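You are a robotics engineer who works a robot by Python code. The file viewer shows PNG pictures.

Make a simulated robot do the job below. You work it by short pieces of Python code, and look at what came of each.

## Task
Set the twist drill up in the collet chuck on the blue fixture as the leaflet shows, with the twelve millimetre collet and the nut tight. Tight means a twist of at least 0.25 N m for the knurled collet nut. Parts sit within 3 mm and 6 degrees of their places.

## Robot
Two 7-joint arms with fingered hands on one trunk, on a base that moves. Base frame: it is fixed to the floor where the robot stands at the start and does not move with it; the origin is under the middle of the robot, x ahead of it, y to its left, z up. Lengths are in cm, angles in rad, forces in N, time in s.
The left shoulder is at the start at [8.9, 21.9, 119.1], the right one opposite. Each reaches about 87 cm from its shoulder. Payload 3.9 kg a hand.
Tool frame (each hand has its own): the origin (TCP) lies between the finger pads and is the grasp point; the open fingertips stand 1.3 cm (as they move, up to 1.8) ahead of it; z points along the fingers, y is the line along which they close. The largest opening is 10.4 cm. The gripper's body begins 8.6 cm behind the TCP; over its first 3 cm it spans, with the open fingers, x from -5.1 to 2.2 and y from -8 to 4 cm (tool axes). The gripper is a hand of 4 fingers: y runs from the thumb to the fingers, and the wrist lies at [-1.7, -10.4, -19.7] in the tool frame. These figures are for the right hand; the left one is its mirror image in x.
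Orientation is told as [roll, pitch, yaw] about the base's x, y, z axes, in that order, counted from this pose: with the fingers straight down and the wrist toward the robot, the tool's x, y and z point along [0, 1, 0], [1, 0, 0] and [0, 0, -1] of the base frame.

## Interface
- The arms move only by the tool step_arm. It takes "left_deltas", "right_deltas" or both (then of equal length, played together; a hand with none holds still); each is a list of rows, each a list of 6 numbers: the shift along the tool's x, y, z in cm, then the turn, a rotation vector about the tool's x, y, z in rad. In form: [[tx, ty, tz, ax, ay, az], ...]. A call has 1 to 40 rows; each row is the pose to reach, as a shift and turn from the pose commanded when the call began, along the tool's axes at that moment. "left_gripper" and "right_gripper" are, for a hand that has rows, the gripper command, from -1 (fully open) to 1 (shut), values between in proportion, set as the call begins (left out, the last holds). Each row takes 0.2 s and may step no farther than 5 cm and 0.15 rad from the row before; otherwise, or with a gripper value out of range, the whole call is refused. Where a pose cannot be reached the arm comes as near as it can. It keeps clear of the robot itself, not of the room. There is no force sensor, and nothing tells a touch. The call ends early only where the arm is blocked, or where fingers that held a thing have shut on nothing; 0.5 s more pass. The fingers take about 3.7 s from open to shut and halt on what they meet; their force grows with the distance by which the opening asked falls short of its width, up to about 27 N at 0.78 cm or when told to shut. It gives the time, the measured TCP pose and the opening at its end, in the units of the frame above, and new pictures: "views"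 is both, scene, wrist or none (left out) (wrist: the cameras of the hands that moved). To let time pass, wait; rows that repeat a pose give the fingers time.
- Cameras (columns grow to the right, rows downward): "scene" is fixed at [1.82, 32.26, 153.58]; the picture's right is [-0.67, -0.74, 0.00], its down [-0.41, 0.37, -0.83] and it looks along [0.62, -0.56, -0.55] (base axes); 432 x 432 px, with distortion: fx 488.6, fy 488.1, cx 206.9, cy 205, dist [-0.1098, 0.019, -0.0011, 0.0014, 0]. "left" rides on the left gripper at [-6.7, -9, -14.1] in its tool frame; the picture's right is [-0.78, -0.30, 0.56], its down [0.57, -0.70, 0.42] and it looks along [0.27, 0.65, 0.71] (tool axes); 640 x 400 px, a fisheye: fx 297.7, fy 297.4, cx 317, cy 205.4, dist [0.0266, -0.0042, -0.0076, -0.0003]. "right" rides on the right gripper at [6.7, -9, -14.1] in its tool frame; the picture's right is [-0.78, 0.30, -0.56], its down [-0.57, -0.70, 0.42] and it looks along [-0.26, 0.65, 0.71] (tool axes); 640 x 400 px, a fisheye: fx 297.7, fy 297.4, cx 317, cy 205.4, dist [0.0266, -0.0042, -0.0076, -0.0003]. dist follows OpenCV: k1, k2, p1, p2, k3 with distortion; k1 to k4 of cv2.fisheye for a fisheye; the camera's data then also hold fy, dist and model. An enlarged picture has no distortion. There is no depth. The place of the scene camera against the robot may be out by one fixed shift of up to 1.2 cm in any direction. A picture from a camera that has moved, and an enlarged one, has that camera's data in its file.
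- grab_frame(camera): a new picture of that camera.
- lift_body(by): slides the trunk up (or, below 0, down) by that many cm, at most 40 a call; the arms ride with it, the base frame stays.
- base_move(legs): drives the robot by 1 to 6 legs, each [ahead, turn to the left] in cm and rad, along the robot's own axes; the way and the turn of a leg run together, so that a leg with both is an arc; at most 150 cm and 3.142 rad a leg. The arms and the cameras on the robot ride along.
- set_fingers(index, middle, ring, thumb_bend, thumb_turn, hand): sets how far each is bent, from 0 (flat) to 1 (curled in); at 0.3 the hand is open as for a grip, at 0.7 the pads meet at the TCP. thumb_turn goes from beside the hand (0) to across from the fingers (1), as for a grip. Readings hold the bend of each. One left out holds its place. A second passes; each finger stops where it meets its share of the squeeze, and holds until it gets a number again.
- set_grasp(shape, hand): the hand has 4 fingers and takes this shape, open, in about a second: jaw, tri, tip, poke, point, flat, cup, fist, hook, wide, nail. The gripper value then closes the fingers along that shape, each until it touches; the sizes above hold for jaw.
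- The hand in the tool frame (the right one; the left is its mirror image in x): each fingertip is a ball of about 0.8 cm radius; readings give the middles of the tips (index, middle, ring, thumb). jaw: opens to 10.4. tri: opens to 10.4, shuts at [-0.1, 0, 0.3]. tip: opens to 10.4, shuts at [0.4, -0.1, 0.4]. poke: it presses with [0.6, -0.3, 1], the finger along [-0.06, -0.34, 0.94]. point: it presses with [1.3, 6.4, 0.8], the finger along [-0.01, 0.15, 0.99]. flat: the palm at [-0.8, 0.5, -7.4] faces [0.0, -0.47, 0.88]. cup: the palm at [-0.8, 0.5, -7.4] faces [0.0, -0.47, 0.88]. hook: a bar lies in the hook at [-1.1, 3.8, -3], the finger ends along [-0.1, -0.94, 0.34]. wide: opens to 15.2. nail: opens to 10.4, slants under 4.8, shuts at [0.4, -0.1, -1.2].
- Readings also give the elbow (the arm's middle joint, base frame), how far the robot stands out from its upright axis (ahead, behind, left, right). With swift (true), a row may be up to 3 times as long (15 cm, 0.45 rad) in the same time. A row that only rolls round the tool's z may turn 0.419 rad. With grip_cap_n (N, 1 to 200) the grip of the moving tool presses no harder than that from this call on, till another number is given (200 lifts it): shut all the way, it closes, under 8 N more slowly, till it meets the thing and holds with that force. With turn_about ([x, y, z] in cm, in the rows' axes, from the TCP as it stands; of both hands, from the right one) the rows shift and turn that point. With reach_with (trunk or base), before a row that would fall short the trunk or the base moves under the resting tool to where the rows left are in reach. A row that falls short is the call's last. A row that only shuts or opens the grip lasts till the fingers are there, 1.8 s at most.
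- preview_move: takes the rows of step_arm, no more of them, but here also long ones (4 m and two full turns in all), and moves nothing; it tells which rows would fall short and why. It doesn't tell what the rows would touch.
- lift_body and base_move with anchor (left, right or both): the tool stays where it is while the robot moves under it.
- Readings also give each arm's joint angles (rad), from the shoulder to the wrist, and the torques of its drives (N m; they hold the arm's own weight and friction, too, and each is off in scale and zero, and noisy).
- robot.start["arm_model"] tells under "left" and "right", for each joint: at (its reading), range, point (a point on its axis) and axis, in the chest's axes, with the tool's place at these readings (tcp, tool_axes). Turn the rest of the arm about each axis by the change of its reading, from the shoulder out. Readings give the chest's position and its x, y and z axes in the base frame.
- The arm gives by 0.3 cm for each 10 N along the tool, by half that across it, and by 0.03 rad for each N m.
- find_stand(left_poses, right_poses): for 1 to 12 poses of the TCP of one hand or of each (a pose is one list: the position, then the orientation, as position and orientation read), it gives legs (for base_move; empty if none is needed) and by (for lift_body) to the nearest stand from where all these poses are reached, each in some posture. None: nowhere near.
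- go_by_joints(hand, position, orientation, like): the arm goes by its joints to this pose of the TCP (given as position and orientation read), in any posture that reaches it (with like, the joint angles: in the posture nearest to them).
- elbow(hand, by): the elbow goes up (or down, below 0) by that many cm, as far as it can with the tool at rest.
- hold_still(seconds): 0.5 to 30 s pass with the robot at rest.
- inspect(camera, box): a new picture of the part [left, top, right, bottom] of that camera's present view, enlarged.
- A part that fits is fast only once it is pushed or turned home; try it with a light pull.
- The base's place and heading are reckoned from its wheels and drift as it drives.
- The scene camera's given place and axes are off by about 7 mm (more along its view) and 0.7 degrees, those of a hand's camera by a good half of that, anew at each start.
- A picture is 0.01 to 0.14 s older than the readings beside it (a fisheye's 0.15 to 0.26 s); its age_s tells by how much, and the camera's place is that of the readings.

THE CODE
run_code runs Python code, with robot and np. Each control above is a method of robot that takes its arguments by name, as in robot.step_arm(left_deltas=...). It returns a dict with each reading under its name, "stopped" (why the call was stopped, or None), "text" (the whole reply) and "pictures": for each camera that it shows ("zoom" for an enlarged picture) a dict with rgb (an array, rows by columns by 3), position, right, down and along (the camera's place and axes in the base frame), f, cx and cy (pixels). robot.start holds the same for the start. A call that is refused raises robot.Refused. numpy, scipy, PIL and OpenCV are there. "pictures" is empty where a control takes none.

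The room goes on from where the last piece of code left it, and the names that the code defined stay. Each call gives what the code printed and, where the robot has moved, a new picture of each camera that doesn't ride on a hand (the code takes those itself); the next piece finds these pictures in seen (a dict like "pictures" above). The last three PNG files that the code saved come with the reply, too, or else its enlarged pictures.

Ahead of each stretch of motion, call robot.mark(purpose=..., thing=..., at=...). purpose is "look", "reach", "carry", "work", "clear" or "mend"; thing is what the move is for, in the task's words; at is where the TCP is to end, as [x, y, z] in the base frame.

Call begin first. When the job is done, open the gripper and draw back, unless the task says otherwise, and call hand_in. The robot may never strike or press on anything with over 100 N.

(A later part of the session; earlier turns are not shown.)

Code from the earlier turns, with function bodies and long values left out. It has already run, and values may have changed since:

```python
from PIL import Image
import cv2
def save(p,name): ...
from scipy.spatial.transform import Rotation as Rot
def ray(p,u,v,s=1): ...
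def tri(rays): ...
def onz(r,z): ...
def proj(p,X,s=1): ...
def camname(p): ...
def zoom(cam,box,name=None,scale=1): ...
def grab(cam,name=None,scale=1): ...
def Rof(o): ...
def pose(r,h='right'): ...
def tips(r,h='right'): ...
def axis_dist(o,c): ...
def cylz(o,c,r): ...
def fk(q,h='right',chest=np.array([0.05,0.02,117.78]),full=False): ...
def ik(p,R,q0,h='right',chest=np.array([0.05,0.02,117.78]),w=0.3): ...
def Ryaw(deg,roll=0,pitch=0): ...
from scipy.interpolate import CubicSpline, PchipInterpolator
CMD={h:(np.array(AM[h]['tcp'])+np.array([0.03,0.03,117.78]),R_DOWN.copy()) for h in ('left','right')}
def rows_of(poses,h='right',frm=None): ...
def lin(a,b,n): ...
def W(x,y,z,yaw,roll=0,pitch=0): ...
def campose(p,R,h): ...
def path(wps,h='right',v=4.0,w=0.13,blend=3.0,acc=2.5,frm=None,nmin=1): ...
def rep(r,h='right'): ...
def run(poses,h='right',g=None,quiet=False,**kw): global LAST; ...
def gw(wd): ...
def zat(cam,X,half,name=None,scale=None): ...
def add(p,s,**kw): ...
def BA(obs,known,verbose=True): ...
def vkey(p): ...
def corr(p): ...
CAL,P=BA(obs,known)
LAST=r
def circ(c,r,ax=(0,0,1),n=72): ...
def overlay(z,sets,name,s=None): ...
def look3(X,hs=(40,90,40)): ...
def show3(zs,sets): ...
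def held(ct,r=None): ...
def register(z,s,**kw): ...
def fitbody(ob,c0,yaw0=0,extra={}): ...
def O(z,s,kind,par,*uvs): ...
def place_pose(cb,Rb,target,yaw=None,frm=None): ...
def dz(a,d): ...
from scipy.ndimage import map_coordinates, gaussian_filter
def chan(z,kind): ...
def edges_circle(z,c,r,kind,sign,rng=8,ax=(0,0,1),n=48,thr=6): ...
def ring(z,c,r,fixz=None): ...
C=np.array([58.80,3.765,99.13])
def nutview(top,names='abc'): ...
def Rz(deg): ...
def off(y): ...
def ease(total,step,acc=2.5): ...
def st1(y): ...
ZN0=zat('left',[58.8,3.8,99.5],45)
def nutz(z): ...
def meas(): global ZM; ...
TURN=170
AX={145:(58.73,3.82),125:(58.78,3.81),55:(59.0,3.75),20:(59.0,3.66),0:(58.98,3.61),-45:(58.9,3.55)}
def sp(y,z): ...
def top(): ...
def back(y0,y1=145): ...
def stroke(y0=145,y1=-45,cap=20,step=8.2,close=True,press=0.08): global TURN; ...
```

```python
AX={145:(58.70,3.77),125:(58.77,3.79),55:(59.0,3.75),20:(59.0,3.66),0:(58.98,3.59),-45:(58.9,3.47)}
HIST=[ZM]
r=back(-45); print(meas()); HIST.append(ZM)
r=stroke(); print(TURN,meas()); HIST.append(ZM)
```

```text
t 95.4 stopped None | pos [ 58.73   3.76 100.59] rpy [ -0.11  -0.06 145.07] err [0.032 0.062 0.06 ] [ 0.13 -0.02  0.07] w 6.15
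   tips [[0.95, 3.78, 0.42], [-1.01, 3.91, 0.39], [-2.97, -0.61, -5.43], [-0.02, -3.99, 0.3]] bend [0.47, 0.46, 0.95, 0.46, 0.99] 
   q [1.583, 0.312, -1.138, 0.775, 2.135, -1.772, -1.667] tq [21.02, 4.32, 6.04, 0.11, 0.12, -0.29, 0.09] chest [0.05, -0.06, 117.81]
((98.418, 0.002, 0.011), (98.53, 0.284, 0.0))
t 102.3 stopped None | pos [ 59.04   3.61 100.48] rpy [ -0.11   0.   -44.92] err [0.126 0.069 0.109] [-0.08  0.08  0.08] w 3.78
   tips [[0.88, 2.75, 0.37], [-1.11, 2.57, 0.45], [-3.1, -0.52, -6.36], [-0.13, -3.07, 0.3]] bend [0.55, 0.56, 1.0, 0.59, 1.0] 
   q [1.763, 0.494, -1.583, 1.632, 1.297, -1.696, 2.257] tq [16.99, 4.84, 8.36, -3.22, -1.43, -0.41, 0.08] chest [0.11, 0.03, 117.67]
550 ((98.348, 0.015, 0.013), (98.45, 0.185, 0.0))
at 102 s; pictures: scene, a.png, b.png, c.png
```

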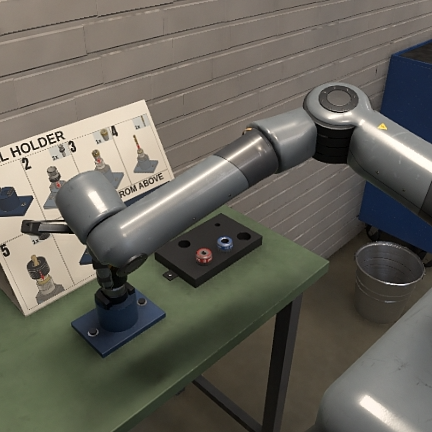

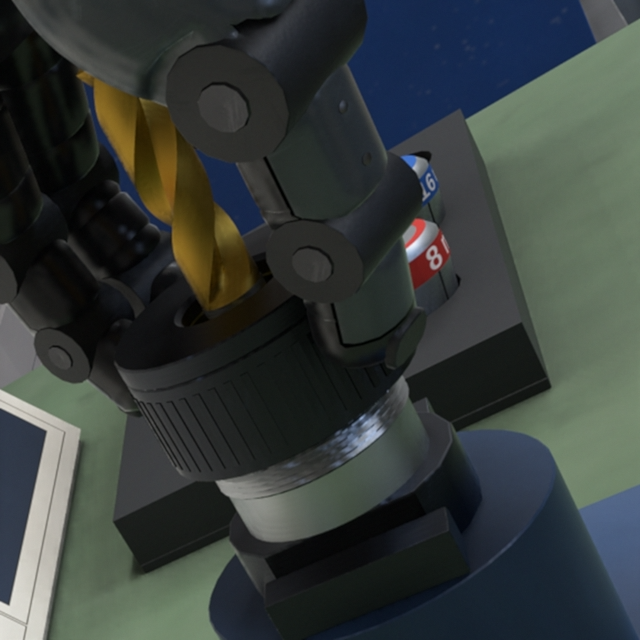

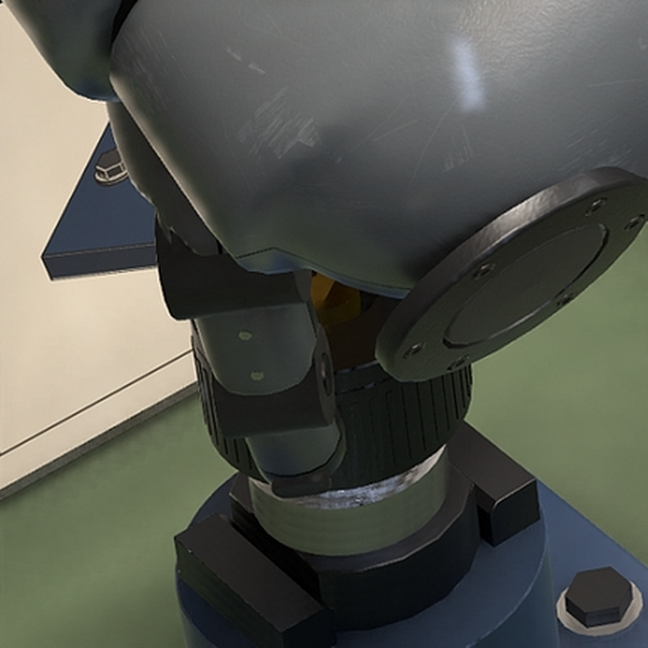

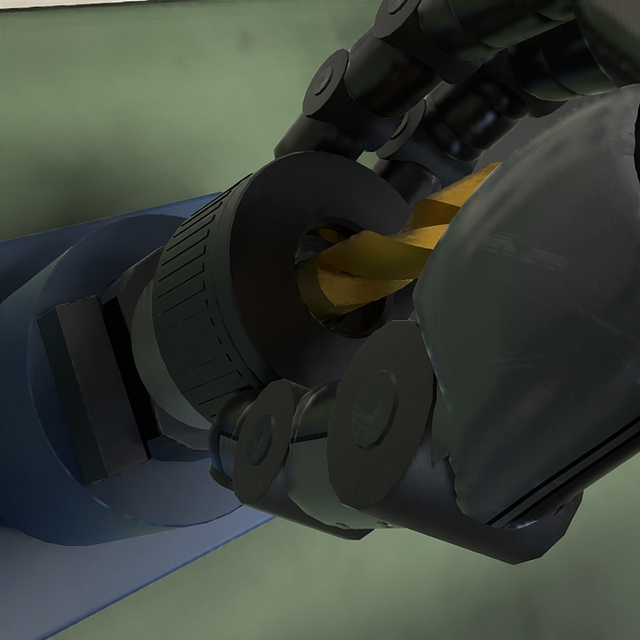

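```python
e1=P['leafBR']-P['leafBL']; e1/=np.linalg.norm(e1); e2=P['leafTR']-P['leafBR']; e2-=e1*(e1@e2); e2/=np.linalg.norm(e2)
def rect(z,u0,u1,v0,v1,ppc=80):
    U,V=np.meshgrid(np.arange(u0,u1,1/ppc),np.arange(v1,v0,-1/ppc))
    X=P['leafBL']+U.reshape(-1,1)*e1+V.reshape(-1,1)*e2; uv=proj(corr(z),X).astype(np.float32)
    return cv2.remap(z['rgb'],uv[:,0].reshape(U.shape),uv[:,1].reshape(U.shape),cv2.INTER_CUBIC)
import glob,os
print(sorted(glob.glob('*'),key=os.path.getmtime)[:60])
zl=zat('left',P['leafBL']+21*e1+7.5*e2,45)
Image.fromarray(rect(zl,14.5,27.5,1,14.5)).save('a.png')
```

```text
['now.json', 'printed.txt', 'a.png', 'b.png', 'c.png', 'pics']
at 102 s; pictures: a.png
```

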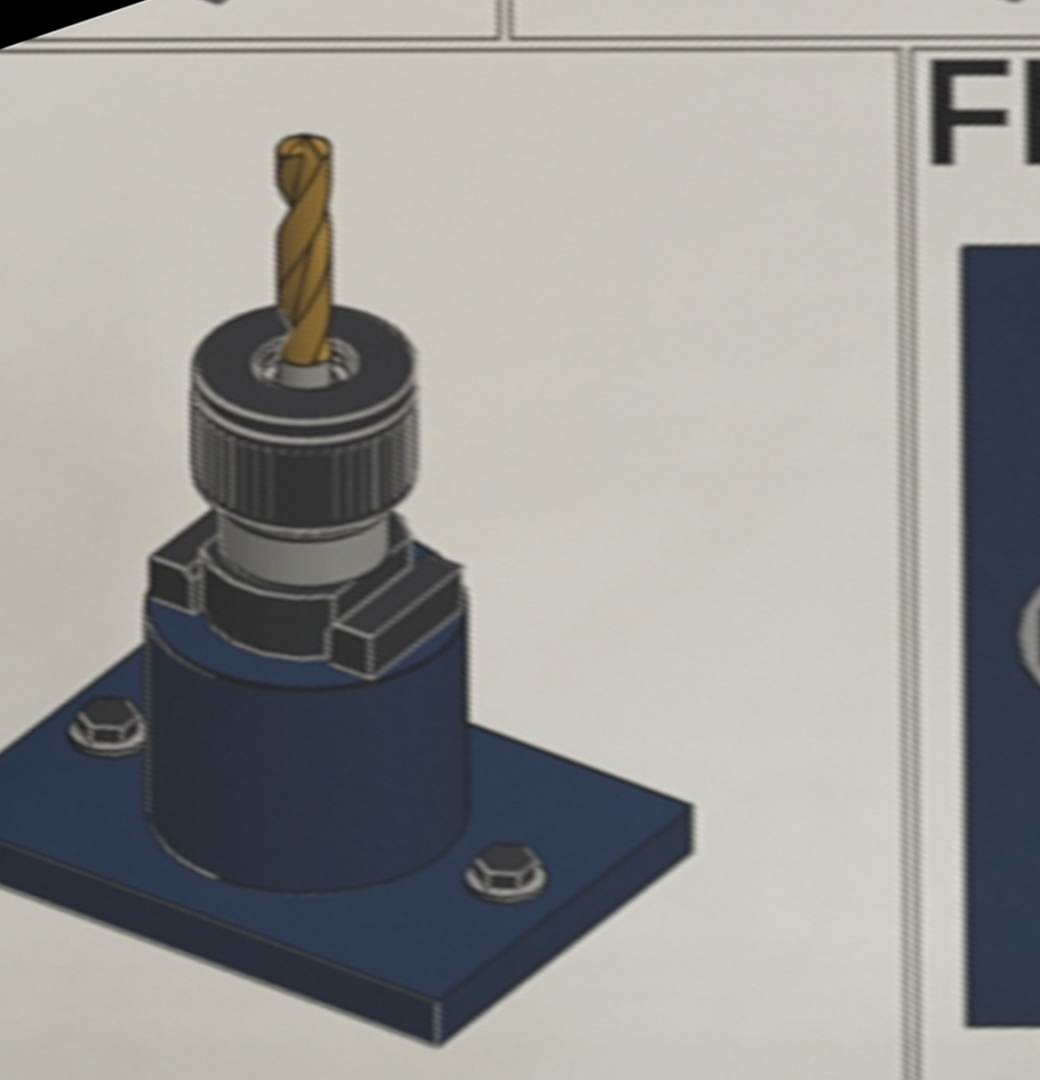

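```python
AX[-45]=(58.9,3.5)
prev=98.348
for i in range(3):
    r=back(-45)
    if r['stopped']: break
    r=stroke(step=10.5); m=meas(); HIST.append(ZM); print('==',TURN,m)
    if r['stopped'] or prev-m[0][0]<0.05 or abs(r['right_joint torques'][6])>0.35: break
    prev=m[0][0]
```

```text
t 107.8 stopped None | pos [ 58.7    3.59 100.46] rpy [ -0.17  -0.17 145.19] err [ 0.002 -0.108  0.009] [0.24 0.04 0.19] w 6.13
   tips [[0.97, 3.76, 0.44], [-1.12, 3.84, 0.5], [-3.09, -0.65, -5.37], [-0.02, -3.98, 0.27]] bend [0.46, 0.47, 0.95, 0.47, 0.99] 
   q [1.581, 0.312, -1.131, 0.777, 2.129, -1.775, -1.667] tq [20.46, 4.39, 5.4, -0.42, -0.02, -0.1, 0.19] chest [0.01, -0.01, 117.67]
t 113.8 stopped None | pos [ 58.87   3.62 100.41] rpy [  0.06   0.   -45.03] err [-0.044  0.049  0.118] [ 0.04 -0.04 -0.03] w 3.9
   tips [[0.87, 2.75, 0.38], [-1.06, 2.62, 0.41], [-2.98, -0.49, -6.34], [-0.01, -3.2, 0.37]] bend [0.55, 0.56, 1.0, 0.56, 1.0] 
   q [1.813, 0.497, -1.637, 1.635, 1.346, -1.649, 2.274] tq [15.77, 4.78, 7.81, -2.58, -1.11, -0.35, 0.17] chest [-0.05, 0.05, 117.73]
== 740 ((98.264, 0.006, 0.013), (98.374, 0.159, 0.0))
t 119.0 stopped None | pos [ 58.7    3.74 100.4 ] rpy [ -0.06  -0.06 145.24] err [0.002 0.042 0.028] [0.08 0.01 0.24] w 6.09
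   tips [[1.01, 3.86, 0.42], [-1.07, 3.89, 0.48], [-2.89, -0.68, -5.41], [-0.03, -4.02, 0.29]] bend [0.47, 0.47, 0.95, 0.46, 1.0] 
   q [1.609, 0.319, -1.183, 0.77, 2.183, -1.765, -1.677] tq [19.87, 5.17, 5.39, 0.12, 0.06, -0.05, 0.06] chest [-0.03, 0.03, 117.22]
t 124.9 stopped None | pos [ 58.85   3.56 100.27] rpy [  0.23   0.06 -44.92] err [-0.064 -0.011  0.057] [ 0.2  -0.12  0.08] w 3.8
   tips [[0.93, 2.69, 0.38], [-1.13, 2.74, 0.36], [-3.05, -0.49, -6.41], [-0.07, -3.1, 0.33]] bend [0.56, 0.56, 1.0, 0.58, 1.0] 
   q [1.929, 0.492, -1.744, 1.641, 1.449, -1.555, 2.285] tq [16.36, 5.24, 6.64, -3.76, -0.99, -0.7, 0.0] chest [-0.04, 0.01, 117.24]
== 930 ((98.176, 0.019, 0.014), (98.302, 0.18, 0.0))
t 130.0 stopped None | pos [ 58.64   3.68 100.38] rpy [ -0.11   0.06 144.9 ] err [-0.058 -0.018  0.087] [ 0.06 -0.11 -0.1 ] w 6.18
   tips [[1.04, 3.75, 0.4], [-1.14, 3.8, 0.46], [-2.99, -0.73, -5.44], [0.01, -4.04, 0.33]] bend [0.47, 0.46, 0.95, 0.46, 0.99] 
   q [1.616, 0.326, -1.206, 0.777, 2.203, -1.751, -1.677] tq [21.02, 5.08, 5.47, -0.51, 0.06, -0.22, 0.05] chest [-0.05, -0.02, 117.21]
t 135.9 stopped None | pos [ 58.89   3.62 100.29] rpy [  0.17   0.17 -45.03] err [-0.024  0.049  0.157] [ 0.24 -0.   -0.03] w 3.85
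   tips [[0.84, 2.71, 0.41], [-1.15, 2.67, 0.41], [-3.01, -0.37, -6.54], [-0.04, -3.22, 0.3]] bend [0.55, 0.55, 1.0, 0.56, 1.0] 
   q [1.983, 0.48, -1.799, 1.641, 1.501, -1.506, 2.29] tq [17.0, 6.3, 6.53, -4.91, -1.42, -0.49, 0.17] chest [-0.05, -0.01, 117.23]
== 1120 ((98.112, 0.009, 0.015), (98.23, 0.174, 0.0))
at 136 s; pictures: scene, a.png, b.png, c.png
```

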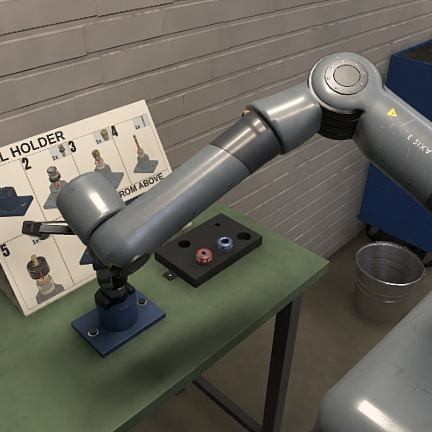

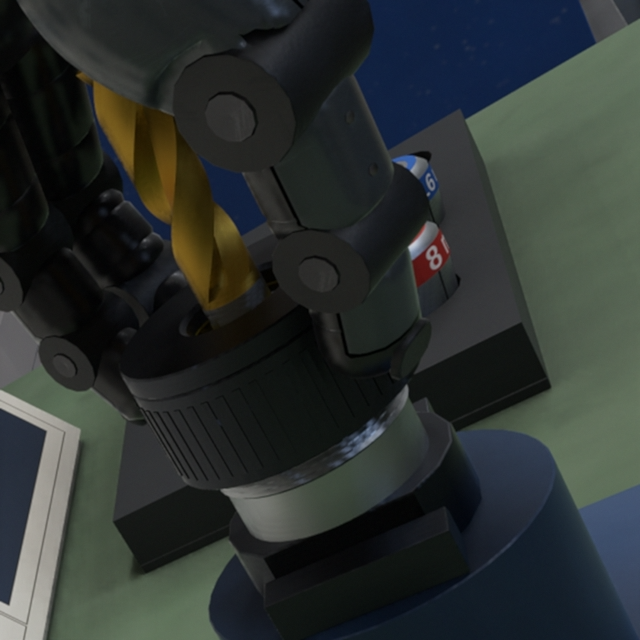

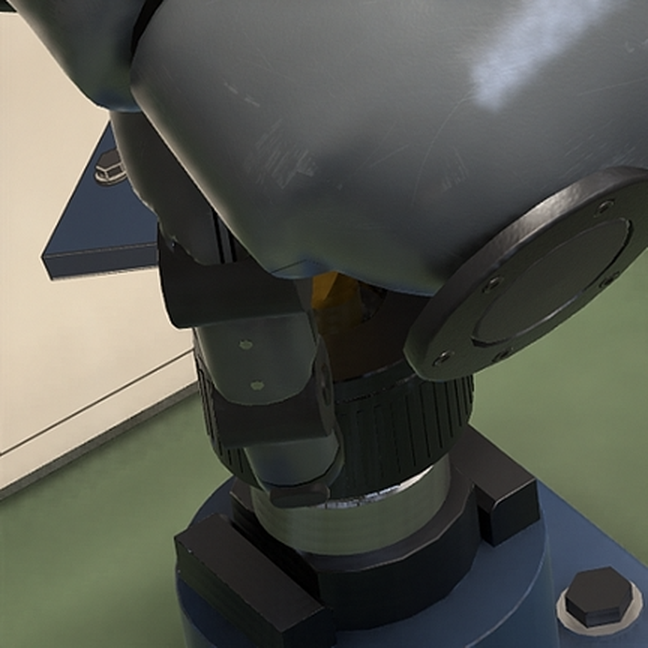

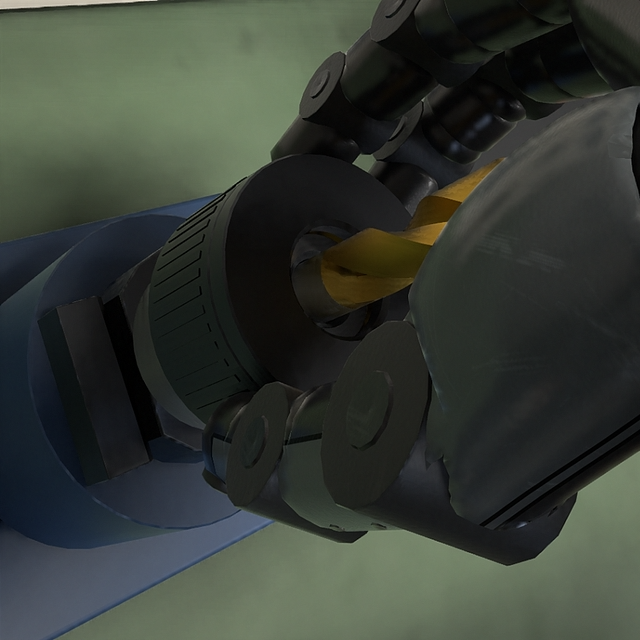

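```python
r=back(-45); print(meas())
r=stroke(step=10.5,cap=27); m=meas(); HIST.append(ZM); print('==',TURN,m)
```

```text
t 141.0 stopped None | pos [ 58.73   3.7  100.27] rpy [  0.4    0.   145.24] err [0.032 0.002 0.057] [-0.33  0.23  0.24] w 6.17
   tips [[1.0, 3.76, 0.44], [-1.1, 3.75, 0.33], [-2.95, -0.64, -5.42], [-0.07, -3.91, 0.29]] bend [0.46, 0.47, 0.95, 0.46, 0.99] 
   q [1.623, 0.314, -1.208, 0.754, 2.204, -1.765, -1.686] tq [21.29, 5.06, 5.06, -0.53, -0.08, -0.17, 0.13] chest [0.11, 0.0, 116.97]
((98.11, 0.008, 0.014), (98.314, 0.227, 0.0))
t 147.1 stopped None | pos [ 58.89   3.45 100.07] rpy [  0.     0.   -44.86] err [-0.024 -0.121  0.016] [0.   0.   0.14] w 3.59
   tips [[0.9, 2.77, 0.37], [-1.12, 2.49, 0.43], [-2.98, -0.41, -6.44], [0.17, -3.04, 0.25]] bend [0.55, 0.56, 1.0, 0.6, 1.0] 
   q [2.044, 0.463, -1.864, 1.637, 1.562, -1.449, 2.288] tq [16.33, 6.38, 6.19, -4.93, -1.36, -0.44, 0.15] chest [0.08, -0.04, 117.1]
== 1310 ((98.012, 0.012, 0.011), (98.146, 0.201, 0.0))
at 147 s; pictures: scene, a.png, b.png, c.png
```

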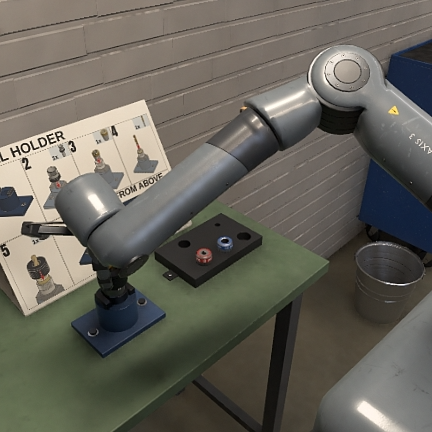

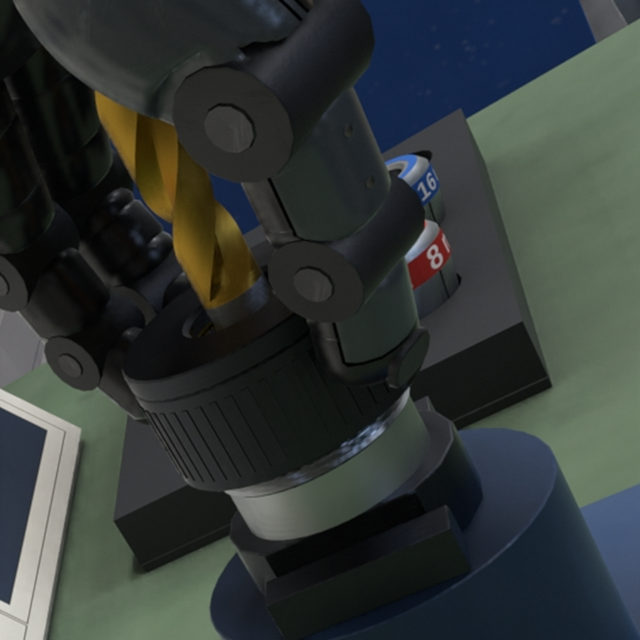

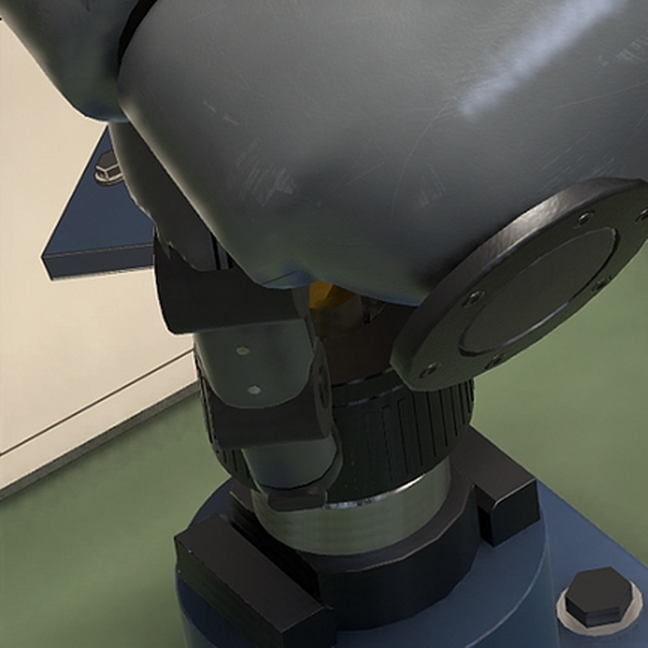

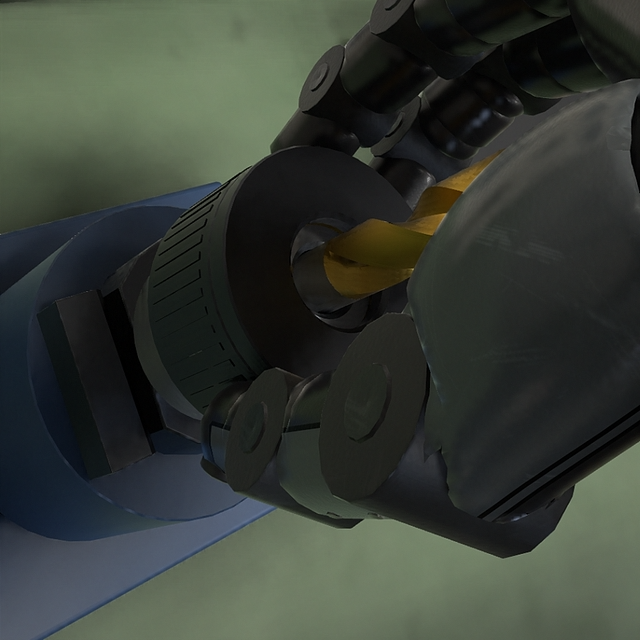

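```python
FREE=[([0.168,1.92,0.271,1.724,-1.318,1.302,-2.847],[8.82,9.4,8.23,-3.68,0.68,-0.8,0.09]),
([1.379,1.091,-0.874,1.321,2.112,-1.566,-0.939],[18.3,5.35,8.2,-0.26,-0.08,0.345,0.13]),
([1.248,0.873,-0.956,1.131,1.979,-1.4,-1.112],[20.89,5.41,7.91,0.55,0.03,0.17,0.0]),
([1.384,0.853,-1.335,1.897,1.077,-0.981,0.873],[17.54,3.84,9.69,-0.56,-1.17,0.54,0.04]),
([1.098,1.199,-1.005,1.344,2.152,-1.391,-1.321],[16.58,7.31,8.76,-0.09,-0.03,0.2,0.08]),
([1.435,0.876,-1.302,1.855,1.318,-0.904,0.497],[17.63,3.29,9.37,-1.46,-1.03,0.61,0.06]),
([1.159,1.164,-1.052,1.332,1.988,-1.089,-0.791],[18.17,6.85,9.06,-0.19,-0.3,0.52,0.09]),
([1.466,0.918,-1.246,1.852,1.522,-0.887,0.19],[16.99,4.02,9.87,-0.97,-0.94,0.81,0.06]),
([1.025,1.361,-1.065,2.032,2.009,-0.991,-0.843],[13.75,4.81,8.4,-0.77,-0.2,0.47,0.08]),
([1.548,0.3,-1.059,0.782,2.058,-1.796,-1.651],[20.69,4.98,5.59,1.09,0.02,-0.07,0.12]),
([1.583,0.312,-1.138,0.775,2.135,-1.772,-1.667],[21.02,4.32,6.04,0.11,0.12,-0.29,0.09]),
([1.609,0.319,-1.183,0.77,2.183,-1.765,-1.677],[19.87,5.17,5.39,0.12,0.06,-0.05,0.06]),
([1.616,0.326,-1.206,0.777,2.203,-1.751,-1.677],[21.02,5.08,5.47,-0.51,0.06,-0.22,0.05]),
([1.623,0.314,-1.208,0.754,2.204,-1.765,-1.686],[21.29,5.06,5.06,-0.53,-0.08,-0.17,0.13])]
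SIG=np.array([.45,.4,.35,.4,.07,.08,.05])
def greg(q):
    p,R,pts,axs=fk(q,full=True); up=np.array([0,0,1.]); cols=[]
    for X,n in ((pts[1],1),(pts[3],3),(pts[5],5)): cols.append([axs[i]@np.cross(X-pts[i],up)/100 if i<n else 0 for i in range(7)])
    for k in range(3): cols.append([axs[i]@np.cross(R[:,k],up) for i in range(7)])
    return np.c_[np.array(cols).T,np.eye(7)]
A=np.vstack([greg(q)/SIG[:,None] for q,t in FREE]); b=np.concatenate([np.array(t)/SIG for q,t in FREE])
A2=np.vstack([A,np.c_[np.zeros((7,6)),np.diag(1/(3*SIG))]]); GP=np.linalg.lstsq(A2,np.r_[b,np.zeros(7)],rcond=None)[0]
print(GP,((A@GP-b).reshape(-1,7)*SIG).std(0))
def wrench(r):
    q=r['right_joint angles']; p,R,pts,axs=fk(q,full=True)
    J=np.array([np.r_[np.cross(axs[i],(p-pts[i])/100),axs[i]] for i in range(7)])/SIG[:,None]
    cov=np.linalg.inv(J.T@J+np.diag(1/np.array([10,10,10,.6,.6,2])**2))
    w=cov@J.T@((np.array(r['right_joint torques'])-greg(q)@GP)/SIG); print('   hand exerts F',w[:3].round(1),'M',w[3:].round(2),'sd Mz',np.sqrt(cov[5,5]).round(2)); return w
r=back(-45); wrench(r); print(meas())
r=stroke(145,55,cap=27); w=wrench(r); m=meas(); HIST.append(ZM); print('==',TURN,m); YAW=55
```

```text
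[63.435 27.869 17.201  0.071  0.778  1.34   1.542 -0.587  1.161 -0.521  0.124 -0.032  0.034] [0.612 0.413 0.455 0.298 0.092 0.07  0.035]
t 152.5 stopped None | pos [ 58.66   3.64 100.19] rpy [ -0.11  -0.06 145.07] err [-0.038 -0.058  0.056] [ 0.13 -0.02  0.07] w 6.17
   tips [[1.09, 3.82, 0.46], [-1.05, 3.72, 0.42], [-3.04, -0.76, -5.39], [-0.04, -3.86, 0.27]] bend [0.46, 0.47, 0.95, 0.46, 0.99] 
   q [1.614, 0.321, -1.203, 0.768, 2.201, -1.756, -1.682] tq [21.46, 4.76, 5.8, -0.31, -0.06, -0.18, 0.07] chest [0.09, -0.06, 117.14]
   hand exerts F [0.3 0.5 1. ] M [-0.2  -0.08  0.08] sd Mz 0.22
((98.014, 0.01, 0.012), (98.198, 0.266, 0.0))
t 156.9 stopped None | pos [ 58.89   3.82 100.13] rpy [ 0.17 -0.06 54.95] err [-0.038  0.068  0.113] [ 0.15  0.11 -0.05] w 3.58
   tips [[0.83, 2.55, 0.44], [-1.15, 2.48, 0.44], [-3.08, -0.42, -6.41], [-0.04, -3.19, 0.29]] bend [0.56, 0.57, 1.0, 0.6, 1.0] 
   q [1.932, 0.871, -1.855, 1.826, 1.731, -0.515, 0.365] tq [15.94, 4.22, 5.95, -4.13, -0.87, 0.08, -0.04] chest [0.07, -0.0, 117.11]
   hand exerts F [ 2.3 -1.9 -3.3] M [0.02 0.21 0.11] sd Mz 0.2
== 1400 ((97.992, 0.182, 0.015), (98.098, 0.022, 0.0))
at 157 s; pictures: scene, a.png, b.png, c.png
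```

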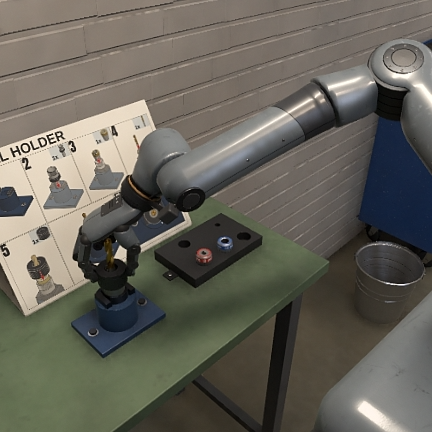

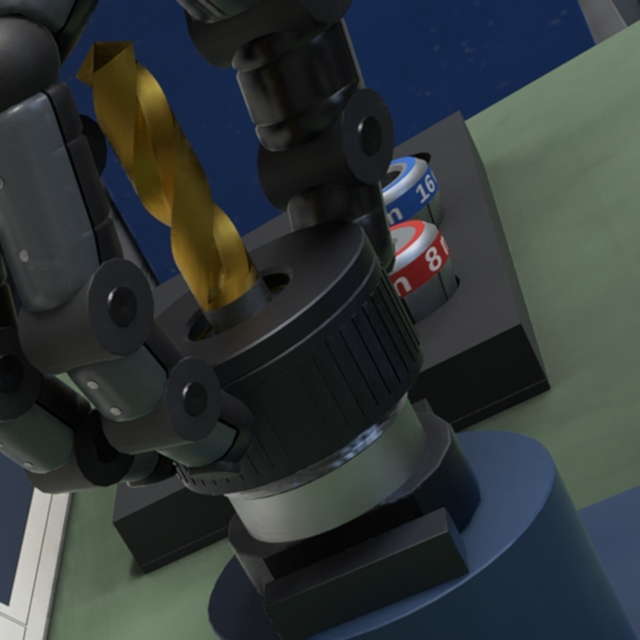

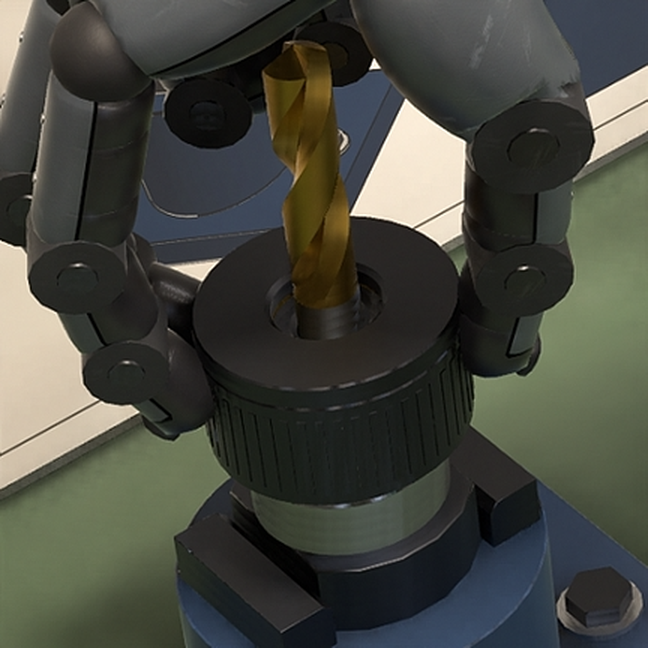

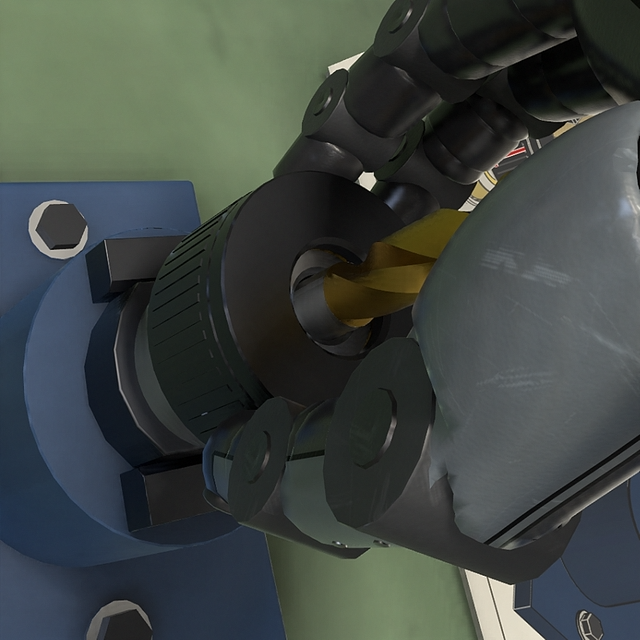

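```python
def knurl(name=None):
    return zoom('right',[250,225,320,295],name,1)
K=[knurl()]
r=stroke(55,10,cap=27,close=False); w=wrench(r); m=meas(); HIST.append(ZM); print('==',TURN,m); YAW=10
K.append(knurl())
def showK(n=2): Image.fromarray(np.clip(np.hstack([k['rgb'] for k in K[-n:]]).astype(float)*1.8,0,255).astype(np.uint8)).save('c.png')
showK()
```

```text
t 158.8 stopped None | pos [ 59.04   3.66 100.05] rpy [ 0.   -0.06 10.2 ] err [ 0.097 -0.016  0.052] [ 0.01 -0.06  0.2 ] w 3.57
   tips [[0.83, 2.55, 0.44], [-1.15, 2.48, 0.44], [-3.08, -0.42, -6.41], [-0.04, -3.19, 0.29]] bend [0.56, 0.57, 1.0, 0.6, 1.0] 
   q [2.065, 0.759, -1.997, 1.927, 1.206, -0.822, 1.628] tq [15.88, 3.99, 6.24, -4.63, -0.77, -0.27, 0.07] chest [0.06, -0.03, 117.12]
   hand exerts F [ 2.9  0.7 -2.3] M [-0.26  0.39 -0.11] sd Mz 0.12
== 1445 ((97.97, 0.005, 0.012), (98.062, 0.018, 0.0))
at 159 s; pictures: scene, a.png, b.png, c.png
```

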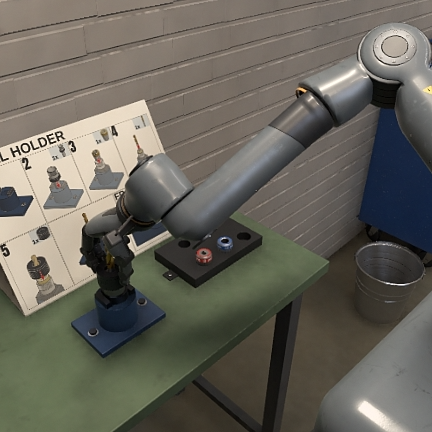

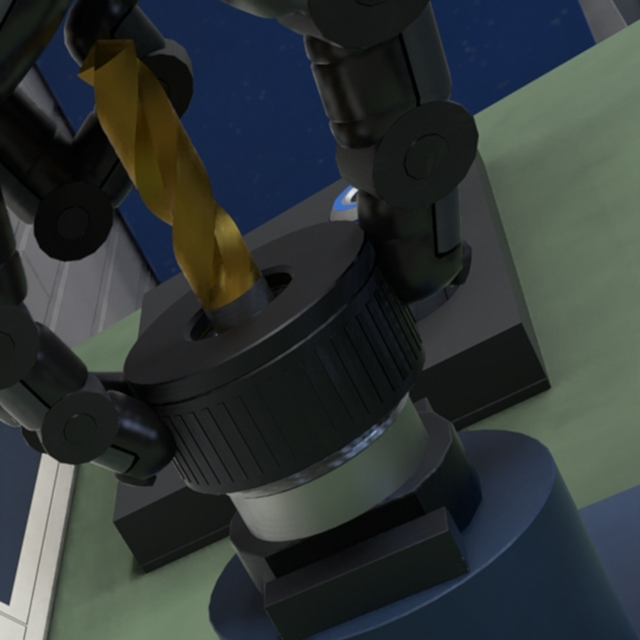

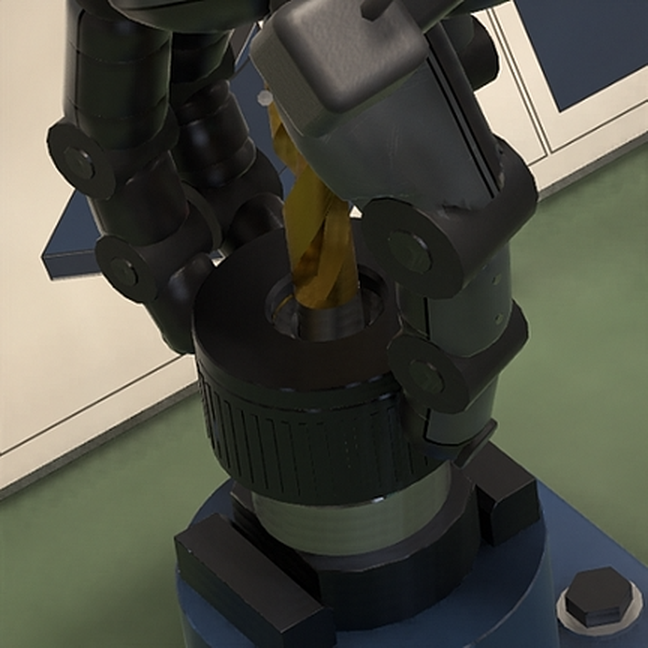

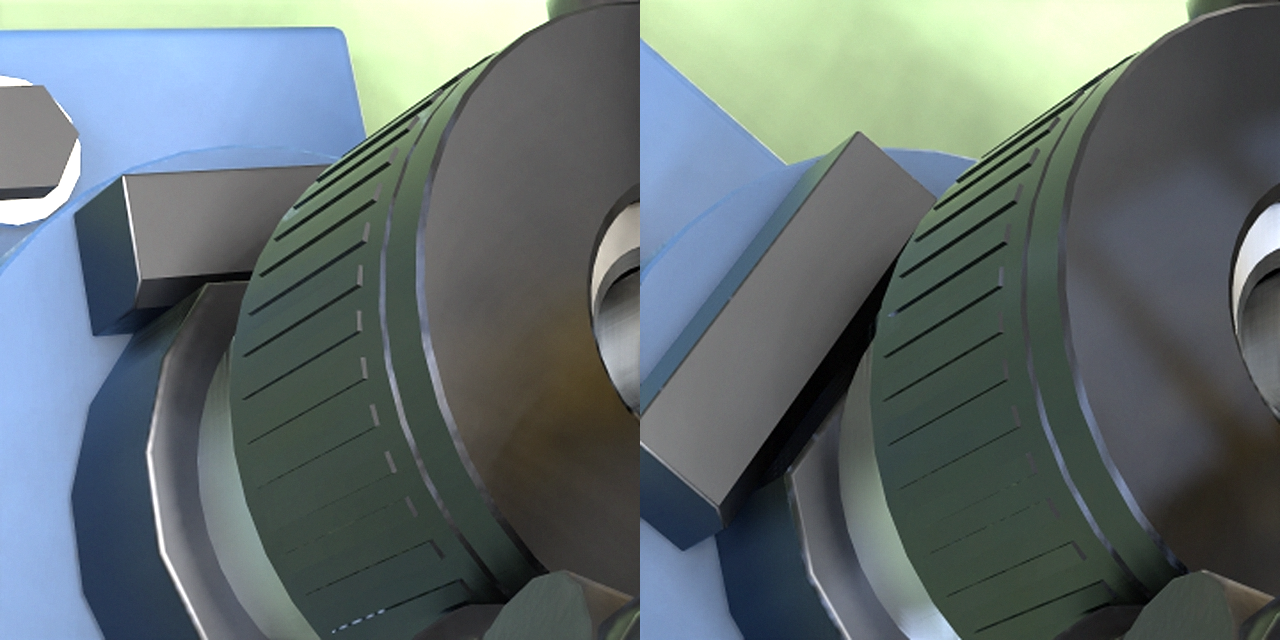

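```python
r=stroke(10,-45,cap=27,close=False); w=wrench(r); m=meas(); HIST.append(ZM); print('==',TURN,m); YAW=-45
K.append(knurl()); showK()
```

```text
t 161.0 stopped None | pos [ 59.04   3.62 100.06] rpy [  0.29  -0.11 -44.4 ] err [0.126 0.049 0.085] [ 0.12 -0.28  0.6 ] w 3.55
   tips [[0.97, 2.52, 0.35], [-1.15, 2.48, 0.44], [-3.08, -0.42, -6.41], [-0.37, -3.17, 0.32]] bend [0.57, 0.57, 1.0, 0.6, 1.0] 
   q [2.091, 0.449, -1.918, 1.642, 1.597, -1.395, 2.29] tq [14.36, 5.04, 5.64, -4.2, -0.3, -0.62, 0.22] chest [0.13, -0.02, 117.13]
   hand exerts F [ 1.5  2.1 -3.7] M [-0.52  0.65 -0.76] sd Mz 0.21
== 1500 ((97.948, 0.009, 0.014), (98.046, 0.23, 0.0))
at 161 s; pictures: scene, a.png, b.png, c.png
```

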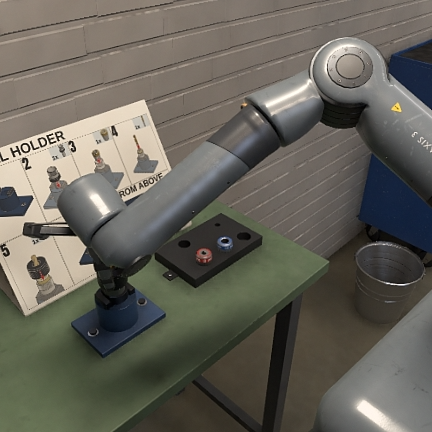

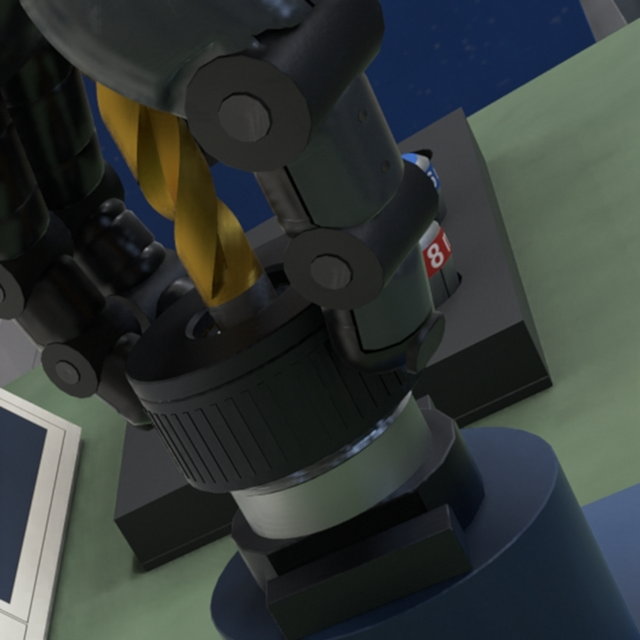

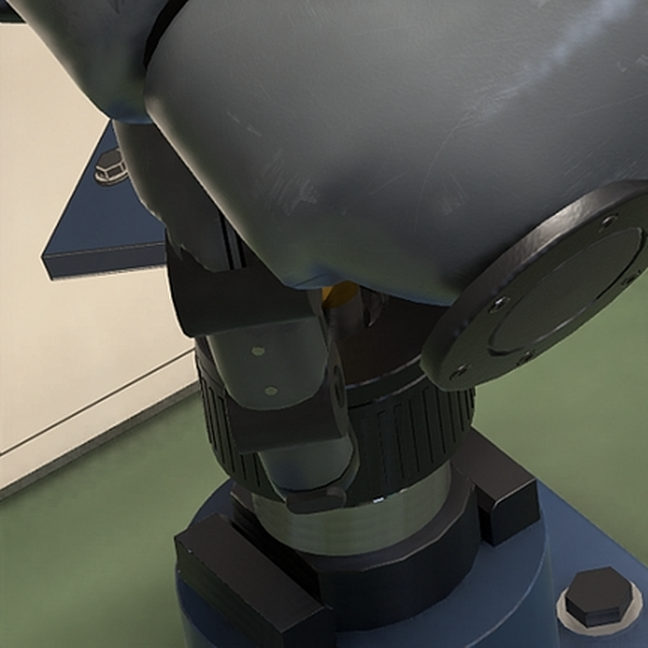

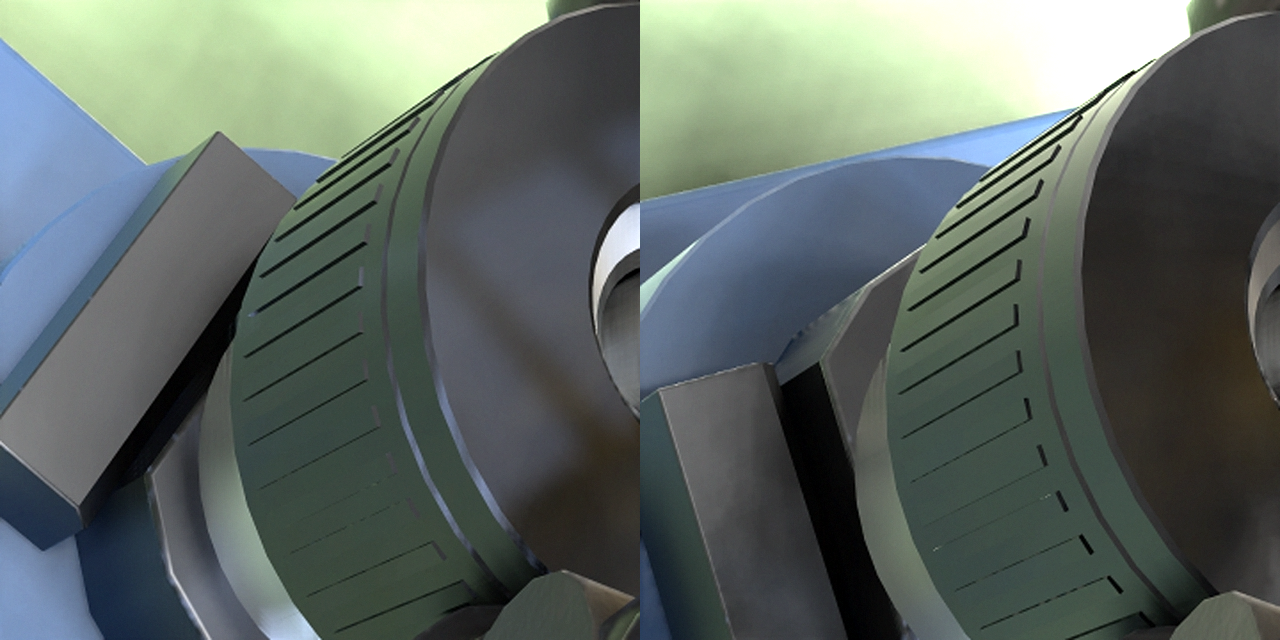

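```python
for q,t in [([1.763,0.494,-1.583,1.632,1.297,-1.696,2.257],[16.99,4.84,8.36,-3.22,-1.43,-0.41,0.08]),([1.813,0.497,-1.637,1.635,1.346,-1.649,2.274],[15.77,4.78,7.81,-2.58,-1.11,-0.35,0.17]),([1.929,0.492,-1.744,1.641,1.449,-1.555,2.285],[16.36,5.24,6.64,-3.76,-0.99,-0.7,0.0]),([1.983,0.48,-1.799,1.641,1.501,-1.506,2.29],[17.0,6.3,6.53,-4.91,-1.42,-0.49,0.17]),([2.044,0.463,-1.864,1.637,1.562,-1.449,2.288],[16.33,6.38,6.19,-4.93,-1.36,-0.44,0.15])]:
    wrench({'right_joint angles':q,'right_joint torques':t})
print('now'); wrench(LAST)
KL=[zat('left',[58.8,3.8,98.5],32,'a.png',1.5)]
print(robot.preview_move(right_deltas=rows_of([sp(y,100) for y in (-50,-55,-60)]))['text'])
```

```text
hand exerts F [ 2.6  1.3 -0.5] M [-0.19  0.4  -0.2 ] sd Mz 0.2
   hand exerts F [ 0.3  0.  -2.3] M [ 0.09  0.   -0.09] sd Mz 0.2
   hand exerts F [ 1.6  0.5 -1.6] M [-0.34  0.43 -0.26] sd Mz 0.2
   hand exerts F [ 3.6  0.6 -0.7] M [-0.12  0.43 -0.26] sd Mz 0.2
   hand exerts F [ 3.2  0.5 -1.2] M [-0.1   0.32 -0.19] sd Mz 0.2
now
   hand exerts F [ 1.5  2.1 -3.7] M [-0.52  0.65 -0.76] sd Mz 0.21
every row is in reach
right fingertips at the last pose, as now bent (base frame): [[60.9, 1.8, 99.6], [59.2, 0.8, 99.6], [56.1, 2.4, 106.4], [57.0, 6.2, 99.7]]
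at 161 s; pictures: scene, a.png
```

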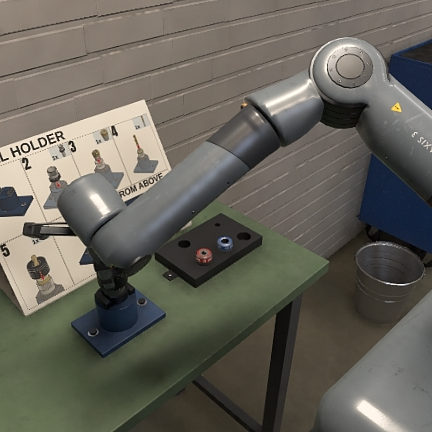

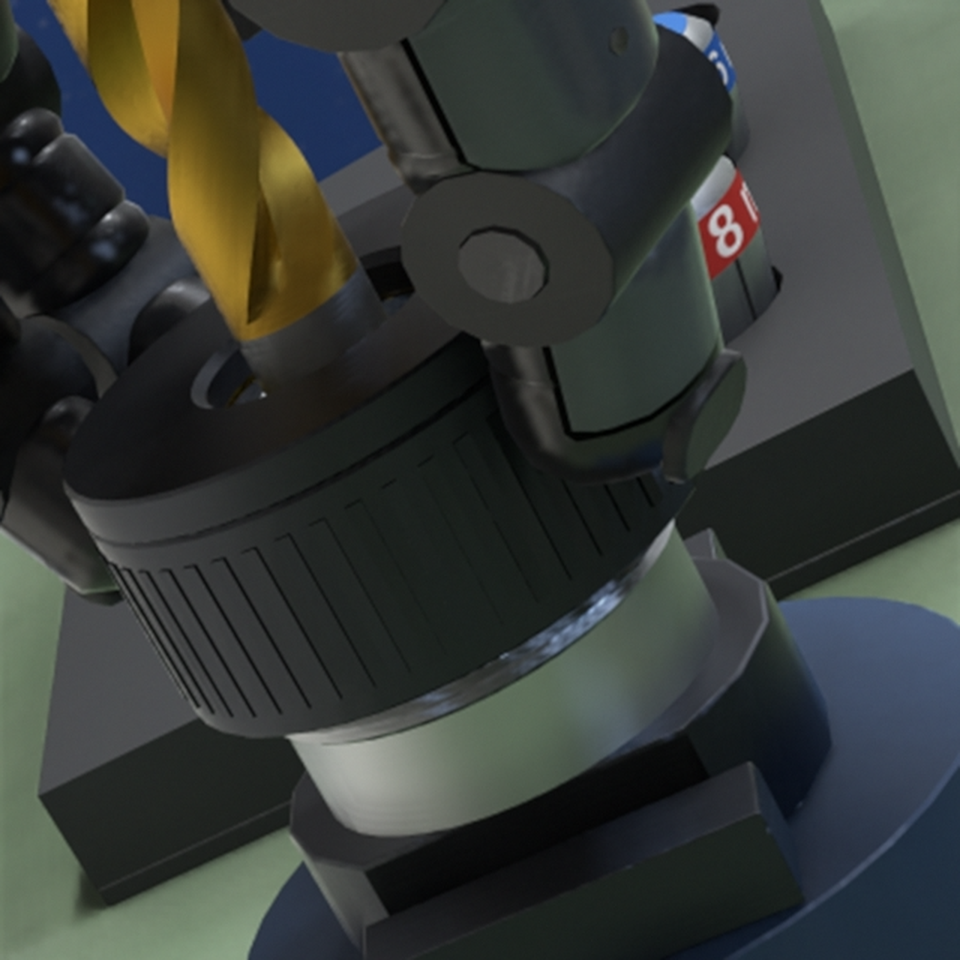

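```python
p,R=CMD['right']; c=p+R@[-0.06,0.04,0]
ps=[(c-Ryaw(y)@[-0.06,0.04,0],Ryaw(y)) for y in (-46.5,-49,-51.5,-54,-55,-55)]
r=run(ps); w=wrench(r); print(meas())
K.append(knurl()); showK(); KL.append(zat('left',[58.8,3.8,98.5],32,'a.png',1.5))
```

```text
t 162.3 stopped None | pos [ 59.03   3.6  100.06] rpy [ -0.23   0.   -54.09] err [0.104 0.033 0.085] [-0.13  0.19  0.91] w 3.57
   tips [[0.97, 2.52, 0.35], [-1.15, 2.48, 0.44], [-3.08, -0.42, -6.41], [-0.17, -3.22, 0.34]] bend [0.57, 0.56, 1.0, 0.6, 1.0] 
   q [2.082, 0.382, -1.908, 1.539, 1.691, -1.485, 2.37] tq [15.1, 5.73, 5.73, -3.87, 0.17, -0.68, 0.31] chest [0.13, -0.02, 117.15]
   hand exerts F [-1.   1.  -2.3] M [-0.07  0.71 -0.83] sd Mz 0.22
((97.948, 0.006, 0.011), (98.034, 0.196, 0.0))
at 162 s; pictures: scene, b.png, c.png, a.png
```

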